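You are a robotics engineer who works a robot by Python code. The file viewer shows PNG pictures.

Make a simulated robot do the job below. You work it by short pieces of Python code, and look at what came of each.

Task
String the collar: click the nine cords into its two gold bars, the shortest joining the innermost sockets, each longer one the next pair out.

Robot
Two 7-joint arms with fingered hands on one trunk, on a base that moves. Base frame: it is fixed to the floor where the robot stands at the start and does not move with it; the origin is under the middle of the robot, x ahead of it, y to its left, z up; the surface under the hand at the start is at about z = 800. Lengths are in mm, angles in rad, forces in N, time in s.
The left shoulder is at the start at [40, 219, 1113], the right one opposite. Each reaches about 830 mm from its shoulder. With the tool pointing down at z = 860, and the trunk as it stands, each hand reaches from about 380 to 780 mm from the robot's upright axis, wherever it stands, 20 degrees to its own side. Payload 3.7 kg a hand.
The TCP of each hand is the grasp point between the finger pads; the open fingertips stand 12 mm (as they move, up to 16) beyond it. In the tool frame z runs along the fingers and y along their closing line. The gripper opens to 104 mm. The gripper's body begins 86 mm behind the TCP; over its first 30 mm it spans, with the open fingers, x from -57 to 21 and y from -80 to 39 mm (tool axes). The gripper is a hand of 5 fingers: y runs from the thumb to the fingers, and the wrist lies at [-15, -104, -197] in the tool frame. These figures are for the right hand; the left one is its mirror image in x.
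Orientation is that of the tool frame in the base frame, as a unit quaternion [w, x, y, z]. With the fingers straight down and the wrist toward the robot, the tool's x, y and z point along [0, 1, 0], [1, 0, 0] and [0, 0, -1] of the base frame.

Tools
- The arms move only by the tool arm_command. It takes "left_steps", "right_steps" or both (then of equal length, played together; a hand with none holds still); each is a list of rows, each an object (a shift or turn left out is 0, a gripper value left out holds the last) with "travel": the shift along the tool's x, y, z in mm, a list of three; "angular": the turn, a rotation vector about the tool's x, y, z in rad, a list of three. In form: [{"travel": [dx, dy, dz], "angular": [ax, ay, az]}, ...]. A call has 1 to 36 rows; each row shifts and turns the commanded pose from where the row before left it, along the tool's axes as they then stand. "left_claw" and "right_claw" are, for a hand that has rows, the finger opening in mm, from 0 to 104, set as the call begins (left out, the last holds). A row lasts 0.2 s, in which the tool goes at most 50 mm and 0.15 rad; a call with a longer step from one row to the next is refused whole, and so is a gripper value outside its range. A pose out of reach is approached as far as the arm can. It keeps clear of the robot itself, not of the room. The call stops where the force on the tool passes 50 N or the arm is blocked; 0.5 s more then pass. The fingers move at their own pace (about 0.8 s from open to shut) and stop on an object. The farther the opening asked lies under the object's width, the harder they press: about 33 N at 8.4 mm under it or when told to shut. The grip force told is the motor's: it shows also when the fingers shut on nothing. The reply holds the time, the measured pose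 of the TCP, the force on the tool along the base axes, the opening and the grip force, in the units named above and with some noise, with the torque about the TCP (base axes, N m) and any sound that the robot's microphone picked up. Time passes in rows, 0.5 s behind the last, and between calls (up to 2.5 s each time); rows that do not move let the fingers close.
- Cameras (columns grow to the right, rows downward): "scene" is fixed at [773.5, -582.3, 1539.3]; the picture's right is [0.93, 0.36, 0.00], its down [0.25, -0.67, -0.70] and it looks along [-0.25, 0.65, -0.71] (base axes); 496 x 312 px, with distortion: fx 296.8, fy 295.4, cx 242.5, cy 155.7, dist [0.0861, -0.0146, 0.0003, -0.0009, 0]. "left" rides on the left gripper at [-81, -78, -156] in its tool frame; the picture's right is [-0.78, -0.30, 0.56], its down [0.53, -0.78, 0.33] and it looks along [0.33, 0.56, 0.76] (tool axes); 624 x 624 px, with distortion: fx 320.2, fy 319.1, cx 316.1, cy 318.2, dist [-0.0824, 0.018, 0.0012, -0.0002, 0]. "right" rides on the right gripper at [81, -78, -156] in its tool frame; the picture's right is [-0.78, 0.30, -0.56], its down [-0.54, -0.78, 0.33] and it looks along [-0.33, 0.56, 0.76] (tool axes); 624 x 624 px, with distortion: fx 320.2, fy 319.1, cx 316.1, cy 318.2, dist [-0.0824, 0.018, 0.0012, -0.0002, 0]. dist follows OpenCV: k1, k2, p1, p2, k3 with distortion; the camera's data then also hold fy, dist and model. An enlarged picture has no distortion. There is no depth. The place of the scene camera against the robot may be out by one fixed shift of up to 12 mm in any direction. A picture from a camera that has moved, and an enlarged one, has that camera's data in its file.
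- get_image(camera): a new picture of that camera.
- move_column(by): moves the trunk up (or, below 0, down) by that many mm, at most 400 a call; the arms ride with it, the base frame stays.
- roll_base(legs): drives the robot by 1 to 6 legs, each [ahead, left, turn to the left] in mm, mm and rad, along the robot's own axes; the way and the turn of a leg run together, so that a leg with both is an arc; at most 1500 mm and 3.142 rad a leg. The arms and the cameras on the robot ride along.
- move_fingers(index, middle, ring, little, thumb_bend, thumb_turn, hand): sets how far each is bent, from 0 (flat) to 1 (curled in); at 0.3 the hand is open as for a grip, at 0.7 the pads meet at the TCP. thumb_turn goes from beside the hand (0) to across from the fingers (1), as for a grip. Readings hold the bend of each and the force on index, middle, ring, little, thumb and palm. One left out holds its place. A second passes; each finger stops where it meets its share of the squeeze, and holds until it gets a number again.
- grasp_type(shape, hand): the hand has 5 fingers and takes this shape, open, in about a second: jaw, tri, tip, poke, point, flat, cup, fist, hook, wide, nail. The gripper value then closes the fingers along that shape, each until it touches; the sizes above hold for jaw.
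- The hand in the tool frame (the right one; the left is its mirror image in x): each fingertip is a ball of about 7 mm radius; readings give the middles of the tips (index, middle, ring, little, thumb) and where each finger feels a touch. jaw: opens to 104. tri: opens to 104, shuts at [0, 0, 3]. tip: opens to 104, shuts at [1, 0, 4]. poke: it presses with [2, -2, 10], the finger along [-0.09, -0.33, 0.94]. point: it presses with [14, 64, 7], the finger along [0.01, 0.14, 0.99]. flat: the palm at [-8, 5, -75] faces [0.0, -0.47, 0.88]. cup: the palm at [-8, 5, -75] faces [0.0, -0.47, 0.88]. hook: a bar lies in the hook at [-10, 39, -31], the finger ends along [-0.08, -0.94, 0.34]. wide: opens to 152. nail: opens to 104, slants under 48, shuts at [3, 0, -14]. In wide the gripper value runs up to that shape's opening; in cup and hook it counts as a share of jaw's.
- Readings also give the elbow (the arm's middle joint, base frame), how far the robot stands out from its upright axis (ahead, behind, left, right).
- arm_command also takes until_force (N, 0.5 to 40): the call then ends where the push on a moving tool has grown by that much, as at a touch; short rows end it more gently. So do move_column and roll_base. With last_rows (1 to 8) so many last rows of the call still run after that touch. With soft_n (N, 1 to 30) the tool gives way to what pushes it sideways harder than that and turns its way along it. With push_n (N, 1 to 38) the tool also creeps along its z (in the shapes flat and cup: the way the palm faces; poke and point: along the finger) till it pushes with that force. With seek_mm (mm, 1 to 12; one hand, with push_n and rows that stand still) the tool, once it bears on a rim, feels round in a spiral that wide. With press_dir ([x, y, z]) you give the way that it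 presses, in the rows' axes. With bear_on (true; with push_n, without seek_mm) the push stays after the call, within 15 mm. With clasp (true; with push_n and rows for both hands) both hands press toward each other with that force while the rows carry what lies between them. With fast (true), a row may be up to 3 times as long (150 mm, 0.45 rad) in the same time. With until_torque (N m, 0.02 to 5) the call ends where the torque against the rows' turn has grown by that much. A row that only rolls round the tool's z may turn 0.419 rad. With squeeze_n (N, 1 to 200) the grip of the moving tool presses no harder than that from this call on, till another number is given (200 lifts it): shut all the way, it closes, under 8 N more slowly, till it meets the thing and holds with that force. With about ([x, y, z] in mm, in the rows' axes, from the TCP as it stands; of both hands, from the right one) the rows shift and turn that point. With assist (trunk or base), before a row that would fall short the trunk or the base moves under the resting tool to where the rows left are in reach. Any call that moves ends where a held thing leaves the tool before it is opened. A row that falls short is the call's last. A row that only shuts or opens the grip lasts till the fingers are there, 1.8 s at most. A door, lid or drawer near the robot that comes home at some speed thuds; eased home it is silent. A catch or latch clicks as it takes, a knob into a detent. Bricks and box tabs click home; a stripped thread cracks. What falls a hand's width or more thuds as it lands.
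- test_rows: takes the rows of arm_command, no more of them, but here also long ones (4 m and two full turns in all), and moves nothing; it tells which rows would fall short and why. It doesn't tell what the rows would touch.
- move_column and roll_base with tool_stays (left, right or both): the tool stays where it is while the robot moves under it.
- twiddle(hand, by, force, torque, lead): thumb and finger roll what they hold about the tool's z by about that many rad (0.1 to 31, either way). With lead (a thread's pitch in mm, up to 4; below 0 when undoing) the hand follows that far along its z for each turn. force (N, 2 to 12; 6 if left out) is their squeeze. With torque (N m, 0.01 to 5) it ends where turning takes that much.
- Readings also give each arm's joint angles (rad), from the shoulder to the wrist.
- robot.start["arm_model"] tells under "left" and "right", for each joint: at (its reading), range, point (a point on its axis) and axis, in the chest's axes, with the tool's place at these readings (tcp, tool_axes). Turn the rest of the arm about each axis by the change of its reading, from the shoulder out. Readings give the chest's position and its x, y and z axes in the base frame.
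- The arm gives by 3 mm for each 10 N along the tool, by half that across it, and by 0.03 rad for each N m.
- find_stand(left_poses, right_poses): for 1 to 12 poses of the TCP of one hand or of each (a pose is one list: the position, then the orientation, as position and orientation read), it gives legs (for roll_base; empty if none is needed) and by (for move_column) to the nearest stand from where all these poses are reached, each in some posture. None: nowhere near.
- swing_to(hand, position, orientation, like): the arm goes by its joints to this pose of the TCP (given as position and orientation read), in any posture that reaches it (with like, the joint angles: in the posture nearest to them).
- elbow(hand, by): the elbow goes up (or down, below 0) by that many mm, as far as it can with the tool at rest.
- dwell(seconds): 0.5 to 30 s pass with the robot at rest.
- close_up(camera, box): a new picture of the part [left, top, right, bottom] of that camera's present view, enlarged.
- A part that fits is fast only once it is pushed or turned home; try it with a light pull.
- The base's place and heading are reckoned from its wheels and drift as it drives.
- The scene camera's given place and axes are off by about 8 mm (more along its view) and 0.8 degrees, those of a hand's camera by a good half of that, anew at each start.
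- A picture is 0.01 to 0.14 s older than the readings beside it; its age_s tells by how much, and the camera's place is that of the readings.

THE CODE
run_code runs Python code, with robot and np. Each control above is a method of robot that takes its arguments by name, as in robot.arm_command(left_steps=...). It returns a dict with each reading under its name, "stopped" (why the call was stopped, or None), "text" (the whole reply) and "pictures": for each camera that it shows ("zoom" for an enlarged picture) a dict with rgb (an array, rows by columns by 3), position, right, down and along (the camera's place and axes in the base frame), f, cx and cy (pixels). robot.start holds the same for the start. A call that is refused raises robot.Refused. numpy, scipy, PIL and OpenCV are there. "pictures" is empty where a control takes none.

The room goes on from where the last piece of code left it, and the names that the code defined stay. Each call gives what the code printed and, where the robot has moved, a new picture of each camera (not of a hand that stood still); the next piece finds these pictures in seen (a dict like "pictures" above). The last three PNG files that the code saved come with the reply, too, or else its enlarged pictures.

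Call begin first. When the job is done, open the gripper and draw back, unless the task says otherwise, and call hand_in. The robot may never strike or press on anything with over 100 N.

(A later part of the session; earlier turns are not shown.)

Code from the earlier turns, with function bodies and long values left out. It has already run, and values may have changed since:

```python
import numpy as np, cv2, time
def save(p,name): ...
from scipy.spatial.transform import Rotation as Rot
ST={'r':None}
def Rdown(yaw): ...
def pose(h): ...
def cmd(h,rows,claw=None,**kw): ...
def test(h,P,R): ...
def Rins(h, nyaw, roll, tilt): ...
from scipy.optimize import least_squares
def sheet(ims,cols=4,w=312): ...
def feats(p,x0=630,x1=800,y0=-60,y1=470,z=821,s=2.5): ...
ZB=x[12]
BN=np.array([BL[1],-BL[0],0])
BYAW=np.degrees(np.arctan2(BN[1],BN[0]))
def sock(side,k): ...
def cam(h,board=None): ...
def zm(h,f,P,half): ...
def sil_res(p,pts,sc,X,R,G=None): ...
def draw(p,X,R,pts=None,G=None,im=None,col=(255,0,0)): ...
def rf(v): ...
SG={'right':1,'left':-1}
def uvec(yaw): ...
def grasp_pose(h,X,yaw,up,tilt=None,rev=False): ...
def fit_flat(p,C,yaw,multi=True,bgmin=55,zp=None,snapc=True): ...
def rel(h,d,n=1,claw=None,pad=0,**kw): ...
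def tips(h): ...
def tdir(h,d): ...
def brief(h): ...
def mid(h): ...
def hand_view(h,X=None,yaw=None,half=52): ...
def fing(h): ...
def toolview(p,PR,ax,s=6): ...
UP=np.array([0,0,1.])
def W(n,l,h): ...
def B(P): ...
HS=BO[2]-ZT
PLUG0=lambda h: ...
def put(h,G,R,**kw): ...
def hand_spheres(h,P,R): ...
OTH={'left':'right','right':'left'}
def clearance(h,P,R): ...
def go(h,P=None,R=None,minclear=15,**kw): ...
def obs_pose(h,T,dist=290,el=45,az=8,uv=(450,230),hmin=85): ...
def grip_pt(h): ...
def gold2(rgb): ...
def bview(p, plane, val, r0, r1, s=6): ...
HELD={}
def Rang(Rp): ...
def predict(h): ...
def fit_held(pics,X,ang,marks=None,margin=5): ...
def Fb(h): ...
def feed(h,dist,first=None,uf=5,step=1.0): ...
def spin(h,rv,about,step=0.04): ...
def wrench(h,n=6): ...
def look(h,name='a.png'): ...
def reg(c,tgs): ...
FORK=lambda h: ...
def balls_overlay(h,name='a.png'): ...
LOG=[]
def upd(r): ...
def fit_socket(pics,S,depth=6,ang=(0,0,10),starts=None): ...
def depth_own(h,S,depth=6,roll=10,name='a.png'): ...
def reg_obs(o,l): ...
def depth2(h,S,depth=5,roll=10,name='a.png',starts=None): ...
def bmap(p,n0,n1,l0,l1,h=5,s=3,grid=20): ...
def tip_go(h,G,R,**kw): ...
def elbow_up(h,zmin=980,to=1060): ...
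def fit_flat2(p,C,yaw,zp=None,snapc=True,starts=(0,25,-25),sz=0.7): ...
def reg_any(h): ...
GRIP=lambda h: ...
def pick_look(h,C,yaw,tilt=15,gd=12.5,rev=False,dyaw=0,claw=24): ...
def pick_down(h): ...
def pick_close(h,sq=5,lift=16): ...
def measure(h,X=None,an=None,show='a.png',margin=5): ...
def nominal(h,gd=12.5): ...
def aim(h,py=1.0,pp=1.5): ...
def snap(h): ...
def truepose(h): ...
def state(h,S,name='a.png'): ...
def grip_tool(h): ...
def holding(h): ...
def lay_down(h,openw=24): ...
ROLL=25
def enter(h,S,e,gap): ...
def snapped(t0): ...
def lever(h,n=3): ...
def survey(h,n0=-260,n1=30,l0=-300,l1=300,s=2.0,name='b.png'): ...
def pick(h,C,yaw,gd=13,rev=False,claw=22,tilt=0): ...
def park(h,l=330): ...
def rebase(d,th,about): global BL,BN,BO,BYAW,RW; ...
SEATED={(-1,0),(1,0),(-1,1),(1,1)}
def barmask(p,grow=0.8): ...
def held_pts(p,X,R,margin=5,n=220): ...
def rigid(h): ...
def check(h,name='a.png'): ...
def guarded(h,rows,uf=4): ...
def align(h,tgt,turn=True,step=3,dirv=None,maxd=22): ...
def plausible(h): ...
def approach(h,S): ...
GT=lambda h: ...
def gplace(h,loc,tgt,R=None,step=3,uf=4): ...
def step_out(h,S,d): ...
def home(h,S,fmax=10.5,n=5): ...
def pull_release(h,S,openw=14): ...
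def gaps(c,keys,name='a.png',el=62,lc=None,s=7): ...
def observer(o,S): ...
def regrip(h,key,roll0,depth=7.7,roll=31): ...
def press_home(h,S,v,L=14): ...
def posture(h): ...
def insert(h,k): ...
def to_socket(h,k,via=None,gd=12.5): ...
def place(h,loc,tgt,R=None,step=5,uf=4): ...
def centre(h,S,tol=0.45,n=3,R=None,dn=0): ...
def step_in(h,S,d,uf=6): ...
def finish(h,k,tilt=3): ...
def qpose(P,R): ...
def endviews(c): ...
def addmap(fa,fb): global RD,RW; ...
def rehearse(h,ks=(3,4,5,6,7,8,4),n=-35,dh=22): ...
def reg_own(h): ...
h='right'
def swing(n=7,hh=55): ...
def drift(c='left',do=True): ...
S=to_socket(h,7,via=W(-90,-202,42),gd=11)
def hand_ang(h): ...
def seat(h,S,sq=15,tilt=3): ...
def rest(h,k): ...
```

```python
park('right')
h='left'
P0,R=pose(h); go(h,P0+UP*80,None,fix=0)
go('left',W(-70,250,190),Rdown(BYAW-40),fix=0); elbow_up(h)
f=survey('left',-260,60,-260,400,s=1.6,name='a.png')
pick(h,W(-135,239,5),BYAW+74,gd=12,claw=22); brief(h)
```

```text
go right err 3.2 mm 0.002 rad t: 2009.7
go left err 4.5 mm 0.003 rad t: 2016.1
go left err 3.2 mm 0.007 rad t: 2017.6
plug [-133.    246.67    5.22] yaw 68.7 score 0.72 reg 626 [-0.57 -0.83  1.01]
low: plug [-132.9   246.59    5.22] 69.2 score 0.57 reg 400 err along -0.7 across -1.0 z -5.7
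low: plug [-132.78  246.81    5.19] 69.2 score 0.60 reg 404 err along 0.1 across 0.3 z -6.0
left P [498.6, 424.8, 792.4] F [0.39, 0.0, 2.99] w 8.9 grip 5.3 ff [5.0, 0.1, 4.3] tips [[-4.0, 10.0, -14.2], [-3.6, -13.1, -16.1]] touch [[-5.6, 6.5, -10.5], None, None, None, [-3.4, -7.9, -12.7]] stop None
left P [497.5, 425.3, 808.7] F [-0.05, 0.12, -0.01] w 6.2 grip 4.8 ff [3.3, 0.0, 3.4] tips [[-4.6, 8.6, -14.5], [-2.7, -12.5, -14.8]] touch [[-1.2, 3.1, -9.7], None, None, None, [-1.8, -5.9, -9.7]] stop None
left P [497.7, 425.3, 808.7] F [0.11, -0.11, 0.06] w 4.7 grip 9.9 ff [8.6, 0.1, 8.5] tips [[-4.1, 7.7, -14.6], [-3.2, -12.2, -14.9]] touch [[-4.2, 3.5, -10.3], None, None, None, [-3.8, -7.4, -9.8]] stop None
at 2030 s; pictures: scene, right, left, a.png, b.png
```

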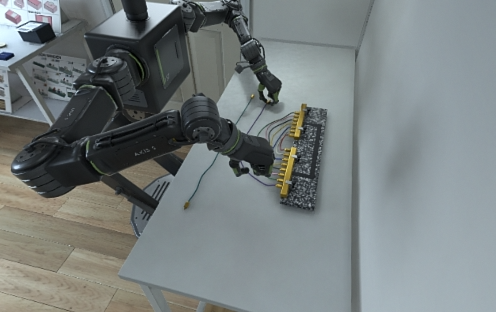

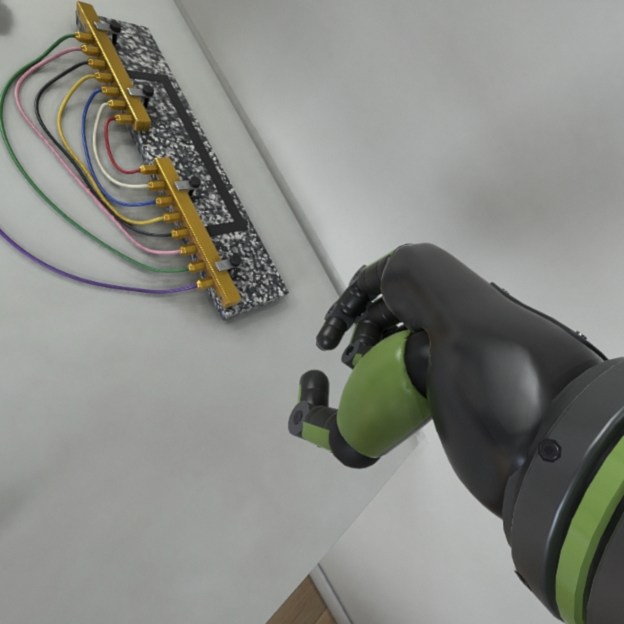

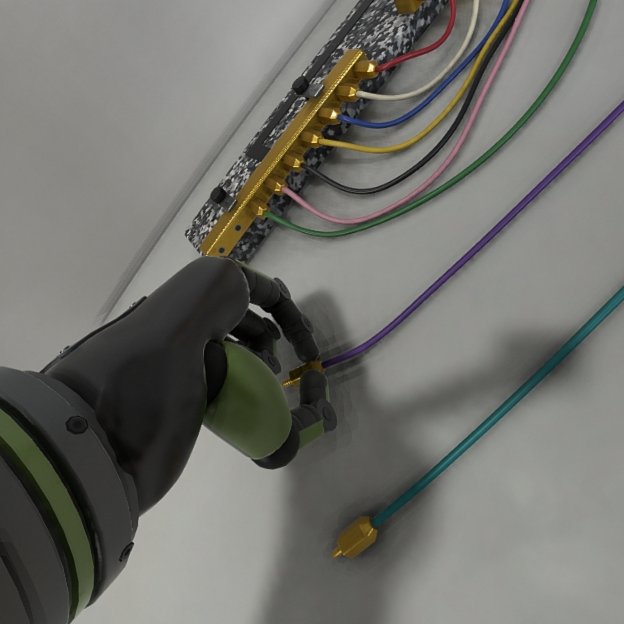

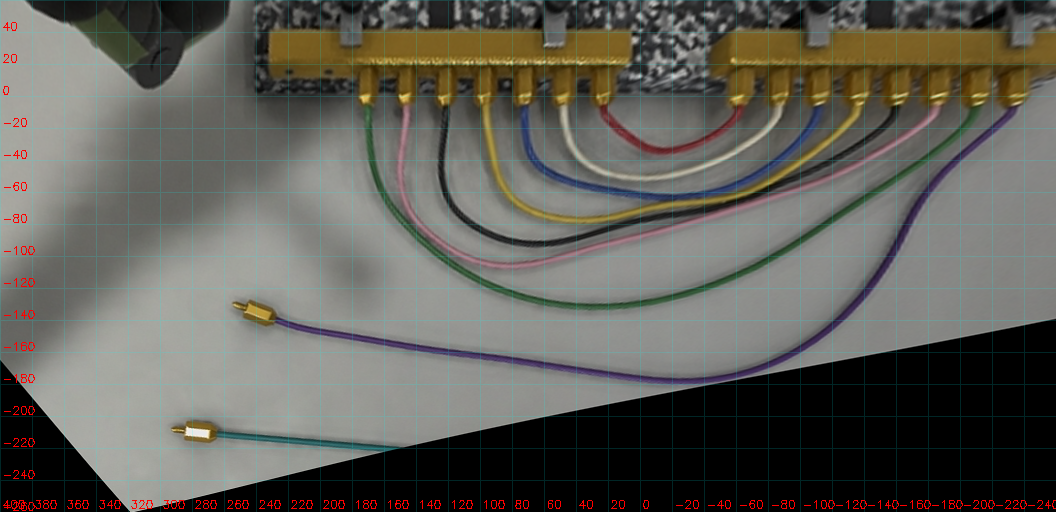

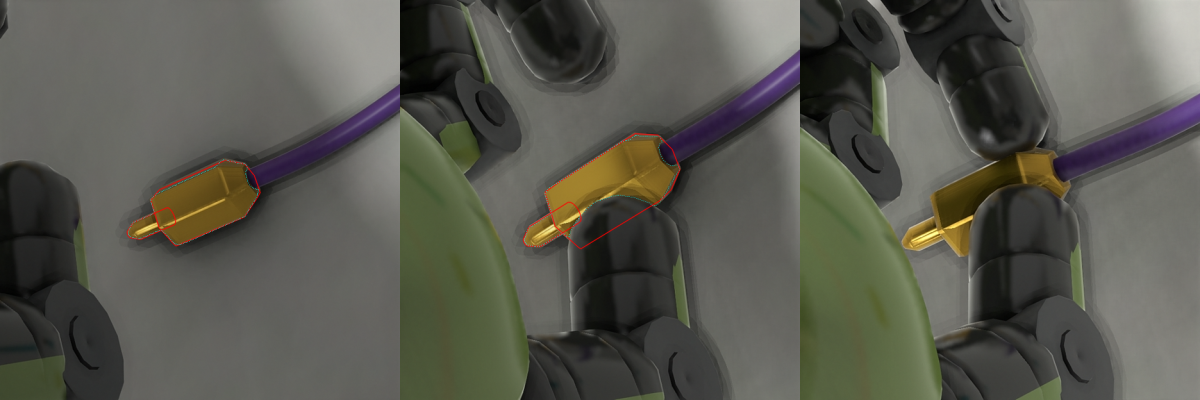

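```python
put(h,W(-130,212,35),Rins(h,BYAW+52,0,0),step=10,astep=0.08,fix=0)
S=to_socket(h,7,via=W(-95,202,42),gd=12)
```

```text
go right err 4.0 mm 0.007 rad t: 2038.6
left P [588.4, 389.4, 833.1] F [0.11, -0.05, -0.22] w 4.5 grip 10.5 ff [8.5, 0.0, 8.9] tips [[-4.1, 7.7, -14.6], [-4.4, -12.0, -14.9]] touch [[-4.6, 3.2, -8.8], None, None, None, [-4.0, -7.2, -10.0]] stop None
tip [-27.31 195.44  39.41] ypr [ -1.5    0.34 -21.55] inl [119, 92] reg 647 164 in tool [  9.23   0.23 -10.33] [ 0.99  0.01 -0.1 ]
plausible True [1.016, 0.826, -1.152, 1.299, 2.313, -1.267, -1.428] [1.084, 0.45, -1.126, 1.258, 2.051, -0.684, -1.044]
at 2042 s; pictures: scene, right, left, a.png
```

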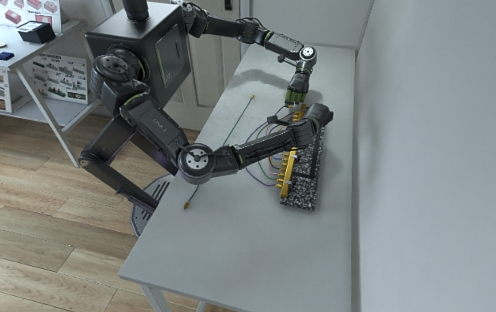

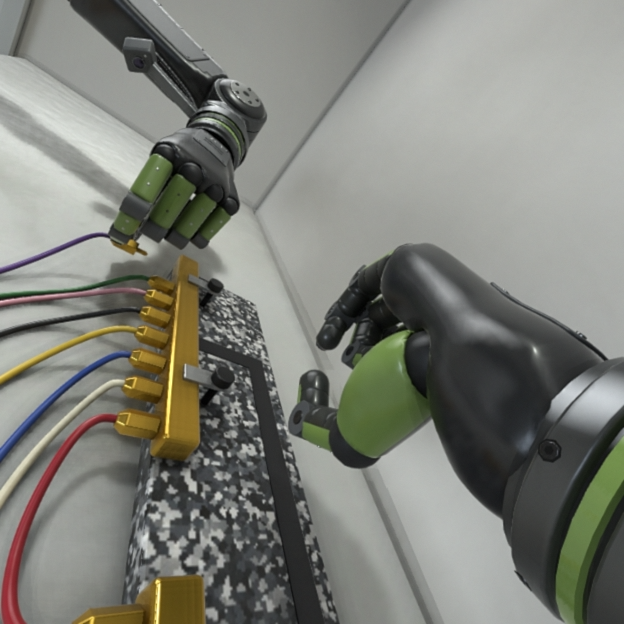

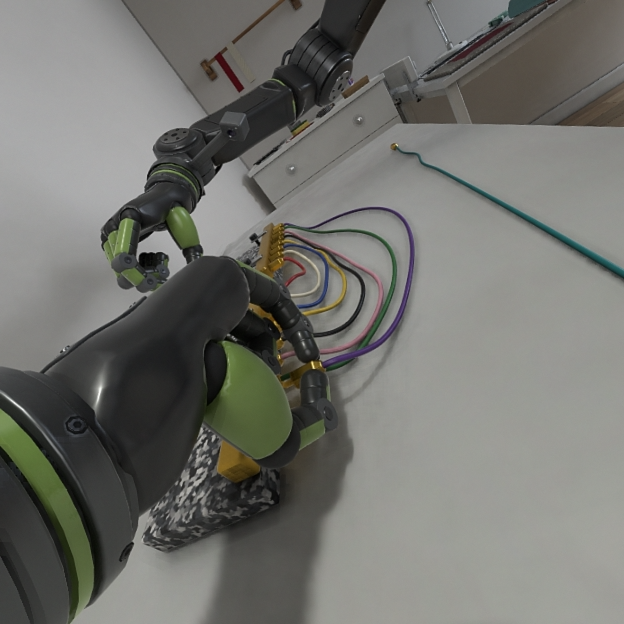

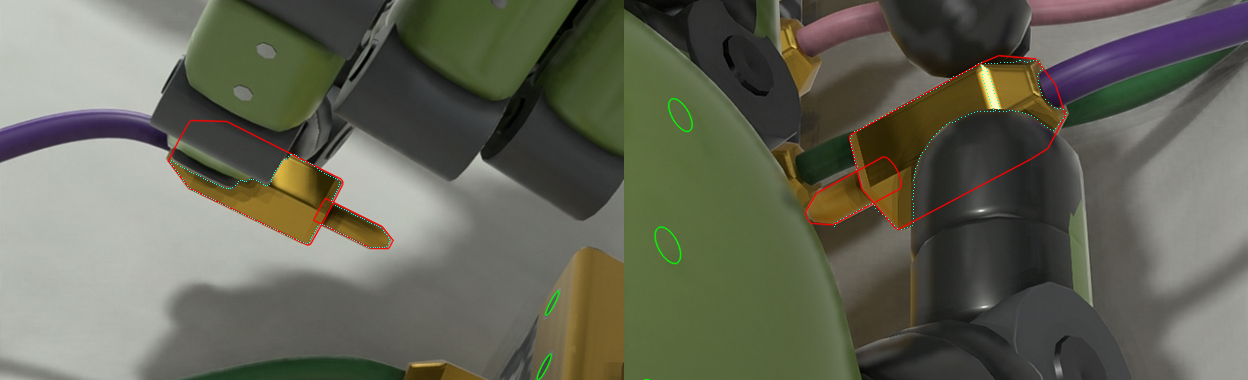

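```python
insert(h,7)
```

```text
rigid tip [-15.94 197.38  32.15] ypr [ -0.02   1.73 -21.74] agree [157, 112]
tip [-4.54  0.19  0.68] F [-0.13 -0.26 -0.06]
feed 8.036424335022424 TCP [-16.73 194.01  18.1 ] F [-1.61 -0.22  0.58] tips [[-5.7, 8.2, -13.3], [-4.4, -12.0, -14.9]] ff [9.1, 0.0, 0.0, 9.6] None []
if no slip: tip [ 2.53 -0.44 -1.69] ypr [  1.01   2.18 -21.71] 107
Traceback (most recent call last):
  File "code169", line 1, in <module>
    insert(h,7)
    ~~~~~~^^^^^
  File "code103", line 6, in insert
    if t[0]<2.0 or np.hypot(t[1],t[2])>1.6 or Fb(h)[0]<-4: raise RuntimeError('entry doubtful')
                                                           ^^^^^^^^^^^^^^^^^^^^^^^^^^^^^^^^^^^^
RuntimeError: entry doubtful
at 2049 s; pictures: scene, left, a.png
```

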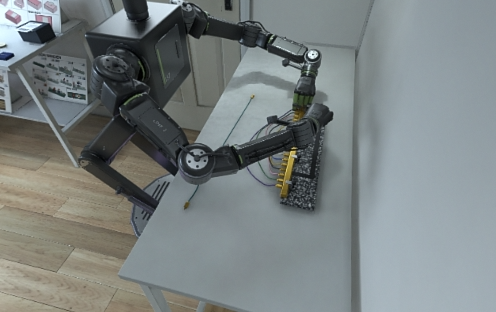

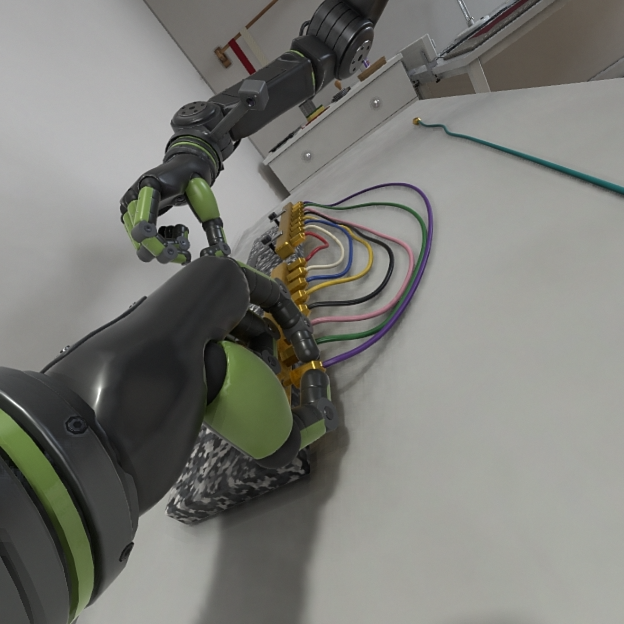

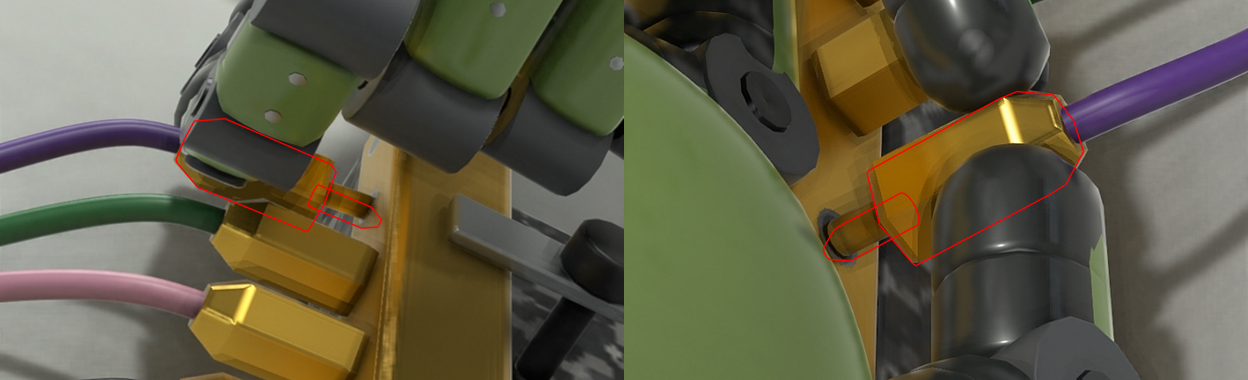

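```python
e=centre(h,S,n=2); t=state(h,S,'c.png')
assert t[0]>1.5 and np.hypot(t[1],t[2])<1.6
rest(h,7)
```

```text
grip pt [-19.48  -0.39  -0.36] F [ 0.23 -2.1  -0.42]
if no slip: tip [2.46 0.   0.48] ypr [  0.93   2.1  -21.68] 118
 step [-19.58  -0.38  -0.38] F [-2.92 -2.12 -0.68] ff 16.1 14.2 
 step [-19.02  -0.46  -0.09] F [-5.15 -2.74 -0.6 ] ff 16.8 15.7 
hand 0.3 25.1 -4.1
grip pt [-17.32   0.41  -0.33] F [-2.06 -1.55 -4.16]
 step [-17.34   0.47  -0.27] F [-4.38 -1.36 -3.97] ff 18.8 18.1 
 step [-17.09  -0.09   0.28] F [-7.75 -2.43 -2.2 ] ff 18.7 17.7 
 step [-16.1    0.14   0.38] F [-5.9  -2.34 -2.61] ff 18.4 17.6 
   >> heard: snap
 step [-14.04   0.12   0.32] F [-6.   -2.13 -1.58] ff 17.3 15.6 
SNAP lever [ 0.19 -1.08  0.68]
 step [-13.2    0.3   -0.09] F [-6.84 -1.82 -2.19] ff 17.4 16.1 
 step [-11.67   0.01   0.07] F [-10.    -1.23  -0.26] ff 17.8 16.3 
 step [-11.73  -0.07   0.15] F [-11.41  -1.07  -1.72] ff 17.7 17.3 
unload [0.3] open [ 0.39 -0.09 -0.56] [0.0, 0.0, 0.1, 0.1, 0.0, 0.0]
at 2076 s; pictures: scene, left, c.png, a.png
```

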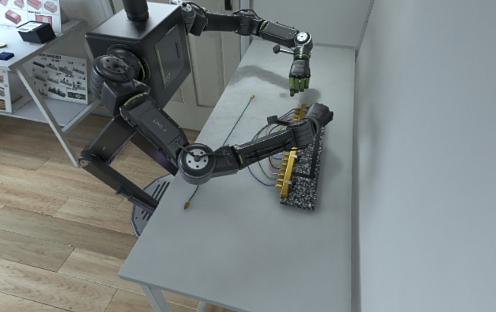

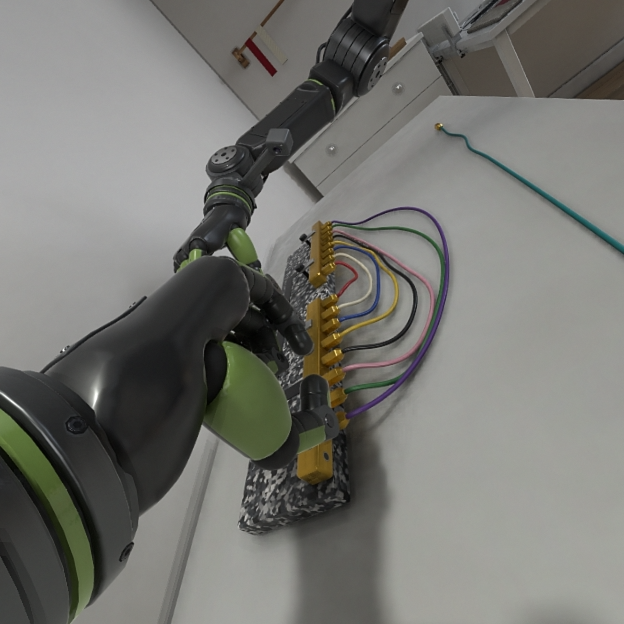

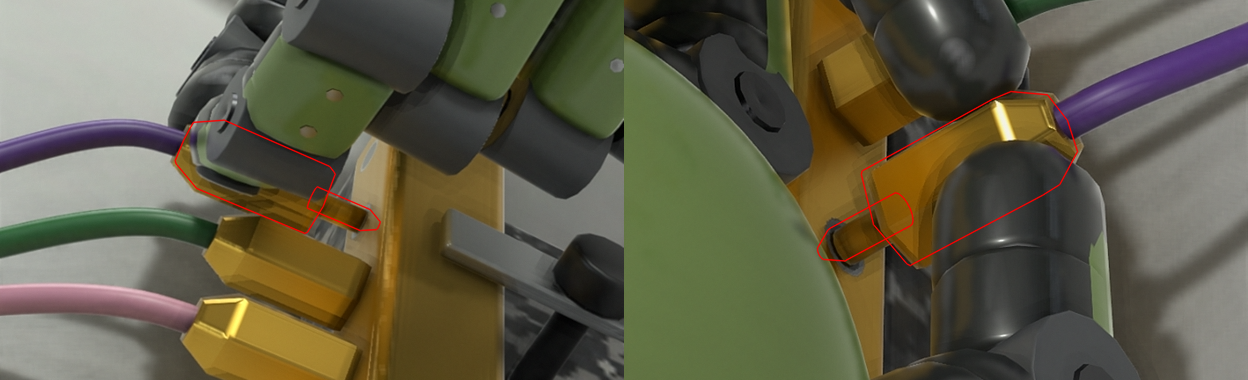

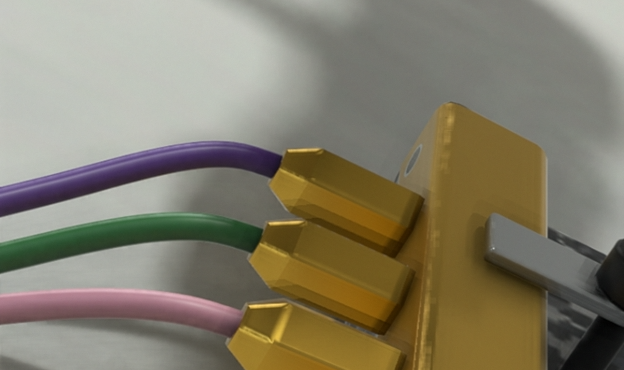

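```python
park('right'); park('left')
gaps('left',[(1,6),(1,7)],'a.png'); park('left')
gaps('right',[(-1,6),(-1,7)],'c.png'); park('right')
def reh8(h):
    s=-SG[h]; l=B(sock(s,8))[1]+s*2; R=Rins(h,BYAW-s*1,ROLL,-3); out=[]
    put(h,W(-60,l,HS+70),R,fix=0); elbow_up(h,940,1020)
    for n,dh in ((-50,14),(-32,10)):
        put(h,W(n,l,HS+dh),R,step=8,fix=0,until_force=3); cmd(h,[{}]*2)
        f,nn=reg_own(h); p=zm(h,f,W(40,s*243,21),60); out.append((feats(p,z=ZB),p)); print(h,n,dh,nn,len(out[-1][0][0]))
    put(h,W(-60,l,HS+70),R,fix=0); return out
vl=reh8('left'); park('left'); vr=reh8('right'); park('right')
save(sheet([v[1]['rgb'] for v in vl+vr],4,310),'b.png')
```

```text
{(1, 6): -19.4, (1, 7): -19.4} cam n -3.0946826322967107
{(-1, 6): -19.6, (-1, 7): -19.6} cam n 0.7769169529945459
go left err 3.3 mm 0.005 rad t: 2102.1
left -50 14 158 476
left -32 10 117 385
right -50 14 259 623
right -32 10 163 422
go right err 3.8 mm 0.002 rad t: 2120.9
at 2124 s; pictures: scene, right, left, a.png, c.png, b.png
```

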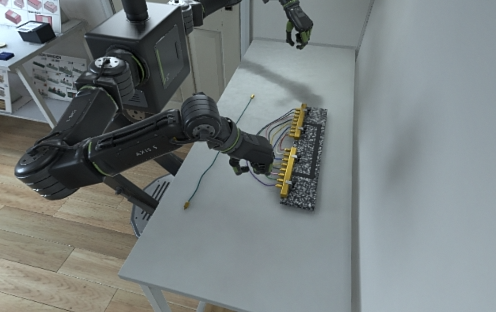

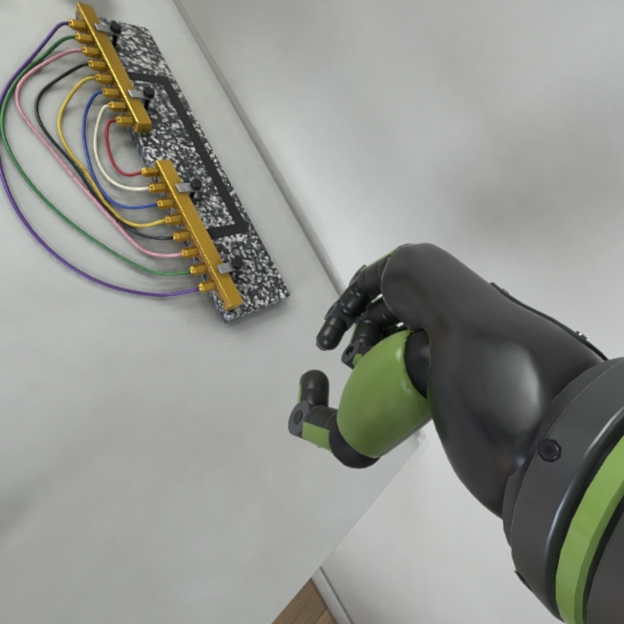

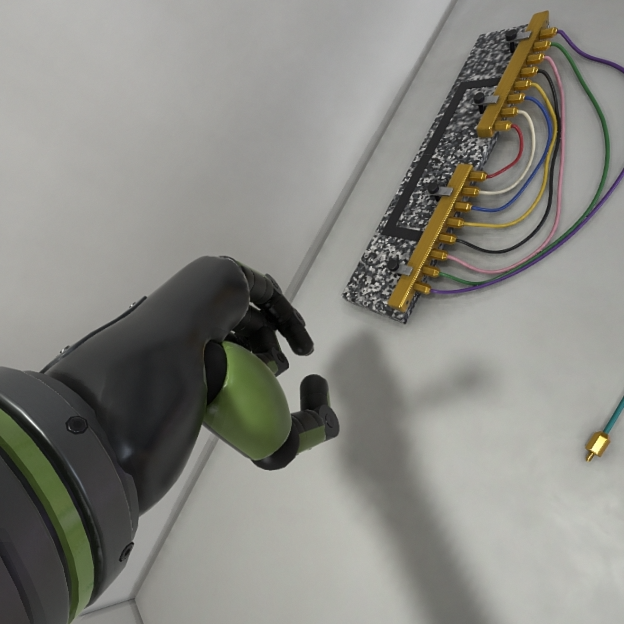

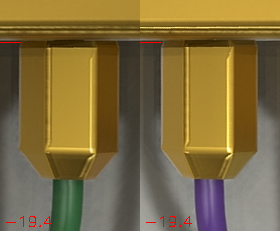

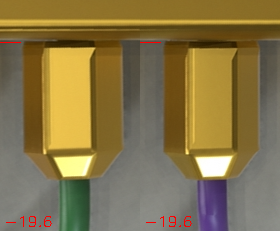

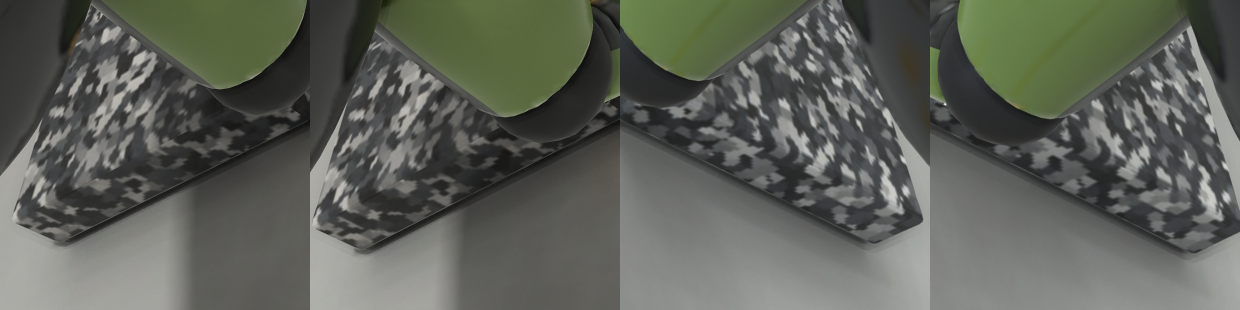

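```python
r=upd(robot.roll_base(legs=[[-100,-15,0]])); print(r['stopped'],r['robot x, y, heading'])
h='right'; R=Rins(h,BYAW-90,0,0)
for G in (W(-259,-320,75),W(-259,-320,5)):
    print(B(G),test(h,G-R@PLUG0(h),R)['text'][:300].split('\nright fingertips')[0])
pick(h,W(-259,-320,5),BYAW-91,gd=11.5,claw=22); brief(h)
```

```text
None [38.3, 138.8, 0.127]
[-259. -320.   75.] every row is in reach
[-259. -320.    5.] every row is in reach
plug [-258.31 -327.64    5.04] yaw -90.2 score 0.70 reg 319 [1.74 3.14 2.59]
low: plug [-257.97 -327.31    5.22] -90.9 score 0.60 reg 69 err along -0.7 across 0.7 z -4.7
low: plug [-258.37 -327.36    5.2 ] -91.1 score 0.50 reg 66 err along 0.6 across -0.4 z -5.5
right P [436.2, -145.0, 793.8] F [0.15, -0.26, 2.61] w 8.9 grip 4.9 ff [4.8, 0.0, 4.7] tips [[3.8, 10.0, -14.4], [3.1, -12.8, -15.8]] touch [[3.5, 7.8, -12.0], None, None, None, [3.1, -8.0, -13.8]] stop None
right P [437.2, -144.2, 807.9] F [-0.02, -0.43, 0.12] w 6.1 grip 5.0 ff [3.6, 0.1, 3.6] tips [[4.1, 9.0, -14.4], [3.0, -14.2, -15.6]] touch [[1.7, 3.2, -8.8], None, None, None, [2.5, -7.2, -10.3]] stop None
right P [437.1, -144.2, 807.7] F [-0.02, -0.01, 0.02] w 5.1 grip 10.2 ff [8.2, 0.0, 8.7] tips [[4.7, 9.1, -13.1], [2.7, -11.6, -15.1]] touch [[0.3, 2.3, -8.7], None, None, None, [0.9, -6.3, -8.5]] stop None
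at 2140 s; pictures: scene, right, left, b.png
```

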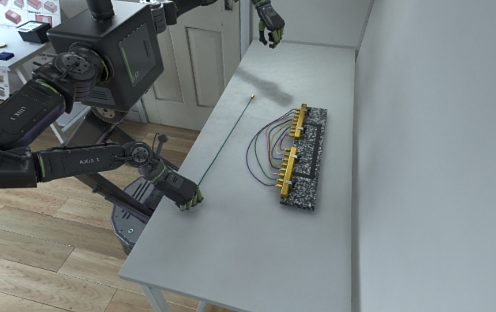

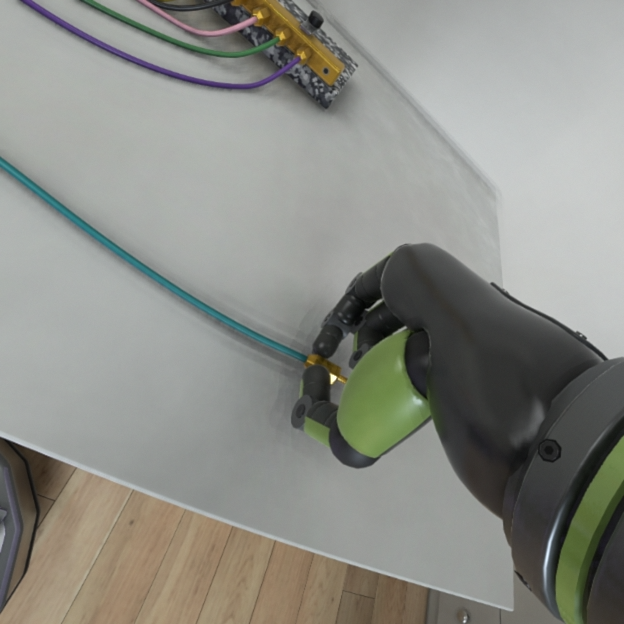

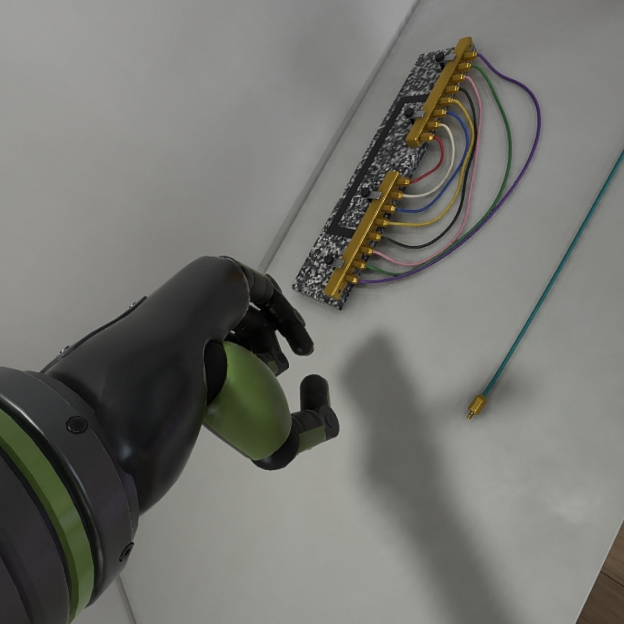

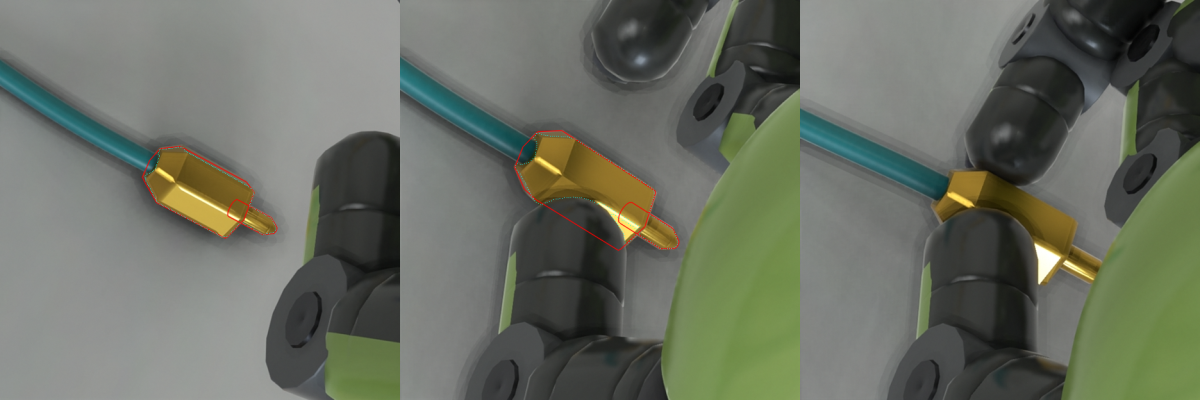

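```python
put(h,W(-225,-245,38),Rins(h,BYAW-65,0,0),step=10,astep=0.08,fix=0)
r=upd(robot.roll_base(legs=[[101,0,0]])); print(r['stopped'],r['robot x, y, heading'],B(grip_pt(h)))
go('left',W(-70,250,190),Rdown(BYAW-40),fix=0); elbow_up('left'); cmd('left',[{}]*2)
drift(); print(B(np.r_[ST['r']['robot x, y, heading'][:2],0]))
S=to_socket(h,8,via=W(-90,-224,42),gd=12)
```

```text
None [140.2, 150.2, 0.134] [-122.17 -241.48   37.39]
reg 692 [ 0.7 -1.1 -2.2] [-0.32 -1.64 -0.74]
[-520.4     3.47 -802.8 ]
go right err 3.5 mm 0.008 rad t: 2150.0
go left err 3.8 mm 0.004 rad t: 2153.1
right P [632.0, -13.7, 831.5] F [-0.03, 0.27, 0.14] w 4.1 grip 10.1 ff [9.5, 0.0, 8.7] tips [[5.4, 8.5, -12.7], [3.3, -12.2, -15.6]] touch [[3.7, 2.7, -7.8], None, None, None, [4.0, -7.2, -11.1]] stop None
tip [ -30.   -217.73   37.8 ] ypr [-0.09  0.26 24.03] inl [145, 104] reg 708 122 in tool [ -7.54  -0.83 -10.02] [-0.99 -0.01 -0.12]
plausible True [1.073, 0.26, -1.07, 1.152, 1.892, -0.707, -0.976] [1.045, 0.941, -1.215, 1.253, 2.41, -1.328, -1.525]
at 2156 s; pictures: scene, right, left, a.png
```

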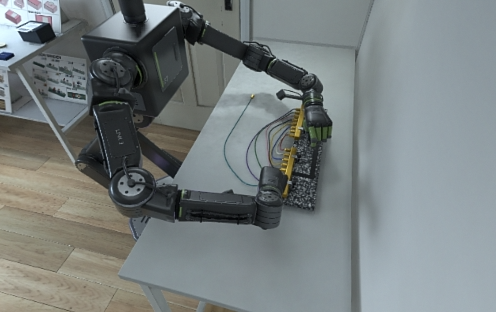

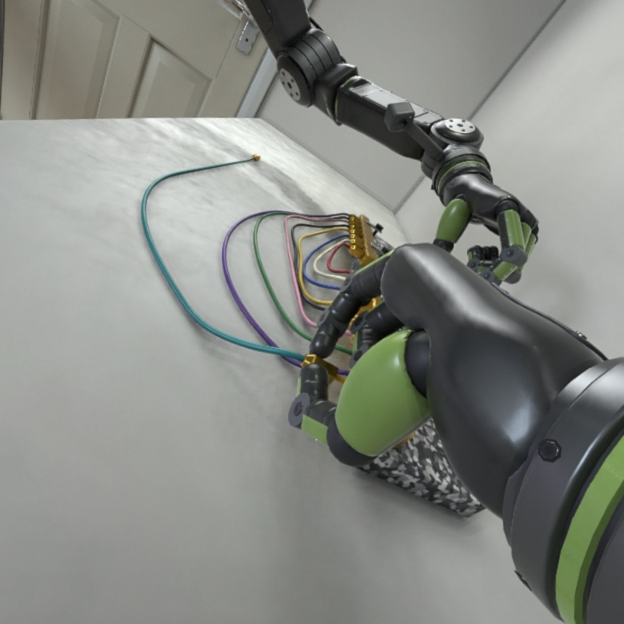

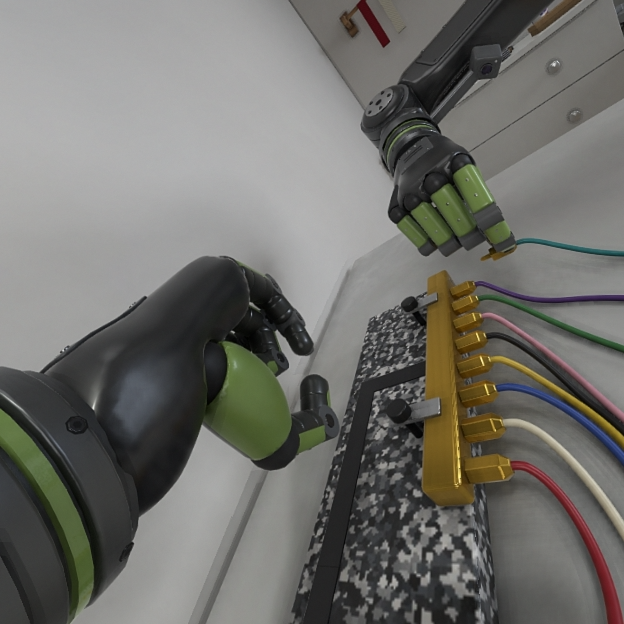

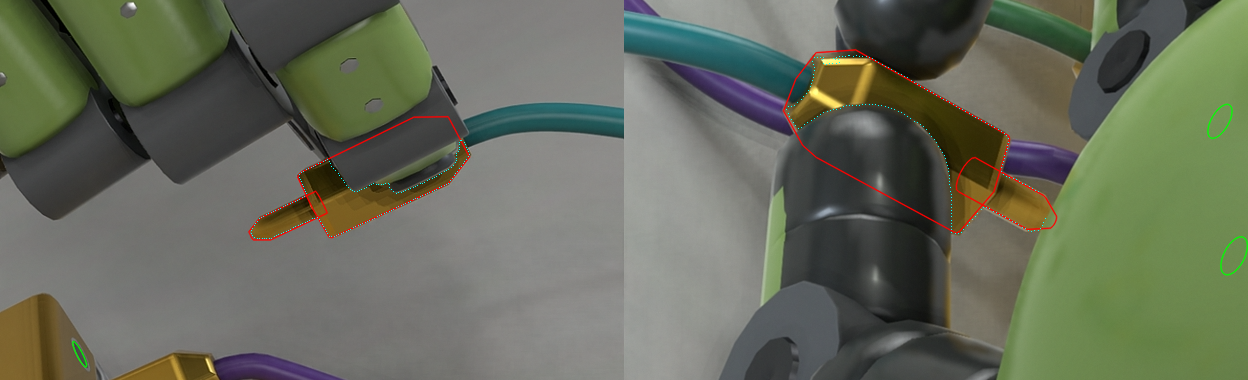

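```python
e,gap=approach(h,S); t=enter(h,S,e,gap)
```

```text
rigid tip [ -14.56 -220.97   32.48] ypr [-0.07  2.2  23.95] agree [90, 92]
tip [-4.43  0.16  0.06] F [ 0.11 -0.24 -0.26]
feed 7.932191332974414 TCP [ -17.26 -217.89   20.  ] F [-2.7   0.17 -0.54] tips [[4.0, 8.1, -13.8], [4.4, -11.8, -15.1]] ff [9.6, 0.0, 0.0, 9.5] None []
if no slip: tip [ 0.85 -0.49  0.77] ypr [-0.52  2.03 23.98] 86
at 2164 s; pictures: scene, right, a.png
```

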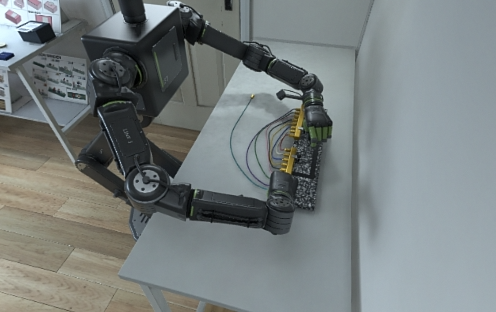

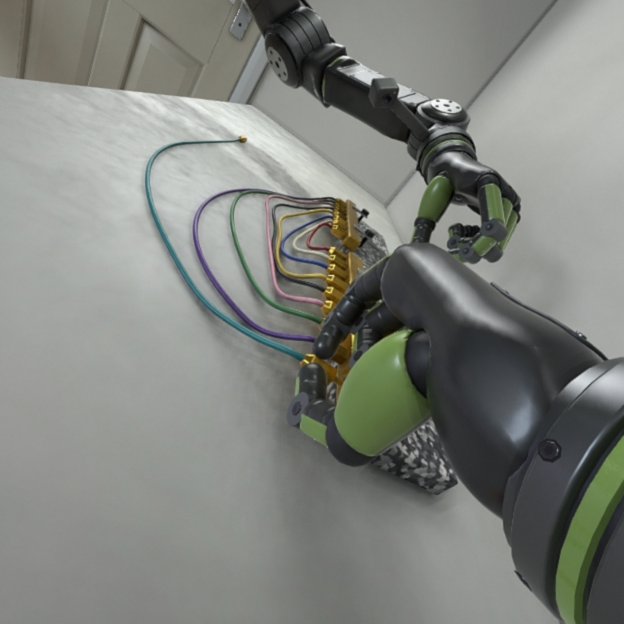

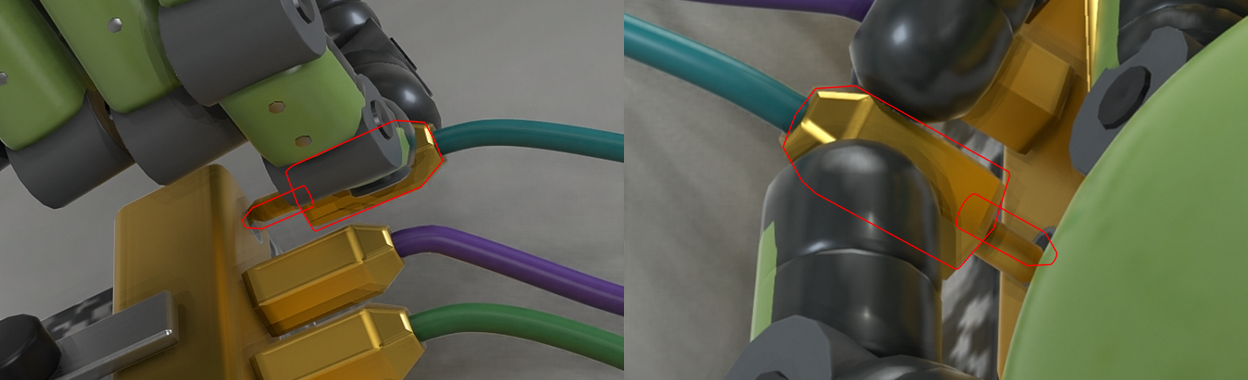

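```python
rel(h,-11*BN+1.5*UP,n=5,pad=3); brief(h)
X,Rp,fh=rigid(h); print('rigid',B(HELD[h]['tip'])-B(S))
H_old=dict(HELD[h])
tip,d=measure(h,X,Rang(Rp),margin=3); print(B(tip)-B(S),plausible(h))
```

```text
right P [654.6, -14.4, 824.1] F [-0.6, 0.32, 0.28] w 5.0 grip 10.1 ff [9.6, 0.1, 9.6] tips [[4.0, 8.1, -13.8], [4.2, -11.1, -14.3]] touch [[-0.3, 2.6, -8.5], None, None, None, [3.1, -7.1, -10.8]] stop None
rigid [-8.5   0.1   1.75]
tip [  -8.25 -222.2    32.91] ypr [-5.02  4.2  25.67] inl [124, 87] reg 666 106 in tool [ -7.74  -1.71 -10.79] [-0.98 -0.06 -0.18]
[-8.25 -1.65  2.36] True
at 2165 s; pictures: scene, right, a.png
```

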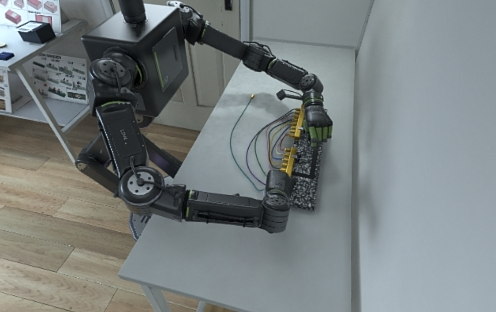

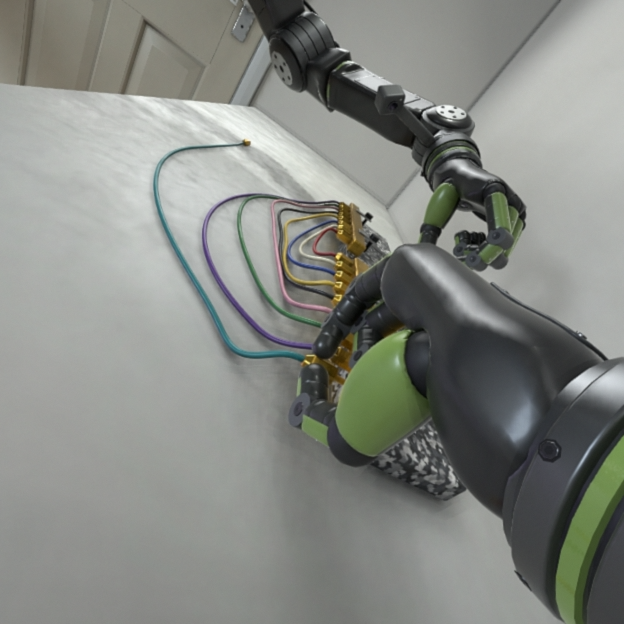

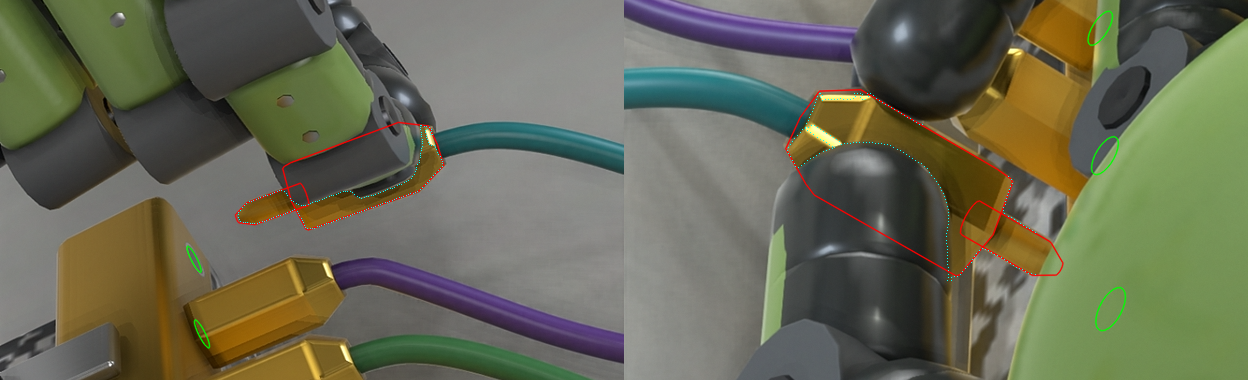

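```python
def approach2(h,S,gap=7):
    dv=aim(h,py=0.5,pp=2.0)
    align(h,S-14*BN+1.0*UP,dirv=dv); X,Rp,fh=rigid(h)
    align(h,S-gap*BN,dirv=dv,maxd=13); X,Rp,fh=rigid(h); print('rigid',B(HELD[h]['tip'])-B(S))
    tip,d=measure(h,X,Rang(Rp),margin=3,show='c.png'); assert plausible(h); print('measured',B(tip)-B(S))
    for i in range(2):
        e=S-HELD[h]['tip']; e-=BN*(e@BN)
        align(h,S-(4-i)*BN,turn=False,maxd=7); rigid(h); e=S-HELD[h]['tip']; e-=BN*(e@BN); print('tip',B(HELD[h]['tip'])-B(S))
        if np.linalg.norm(e)<0.8: break
    assert np.linalg.norm(e)<2
    return 0.6*e,-B(HELD[h]['tip'])[0]
e,gap=approach2(h,S); t=enter(h,S,e,gap)
```

```text
rigid [-7.1   0.44  0.04]
tip [  -7.14 -219.83   31.61] ypr [ 1.6   3.83 34.26] inl [127, 72] reg 654 91 in tool [ -7.7   -1.41 -11.36] [-0.98 -0.02 -0.2 ]
measured [-7.14  0.71  1.06]
tip [-3.91 -0.57 -0.15]
feed 7.406888378009293 TCP [ -16.12 -218.52   18.2 ] F [-1.75 -1.69 -0.27] tips [[5.5, 8.3, -13.5], [2.1, -11.8, -14.5]] ff [8.4, 0.0, 0.0, 10.3] stopped in row 12 (right hand): the force on the tool change []
if no slip: tip [ 3.09 -0.68 -0.26] ypr [ 1.51  3.85 34.23] 82
at 2173 s; pictures: scene, right, c.png, a.png
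```

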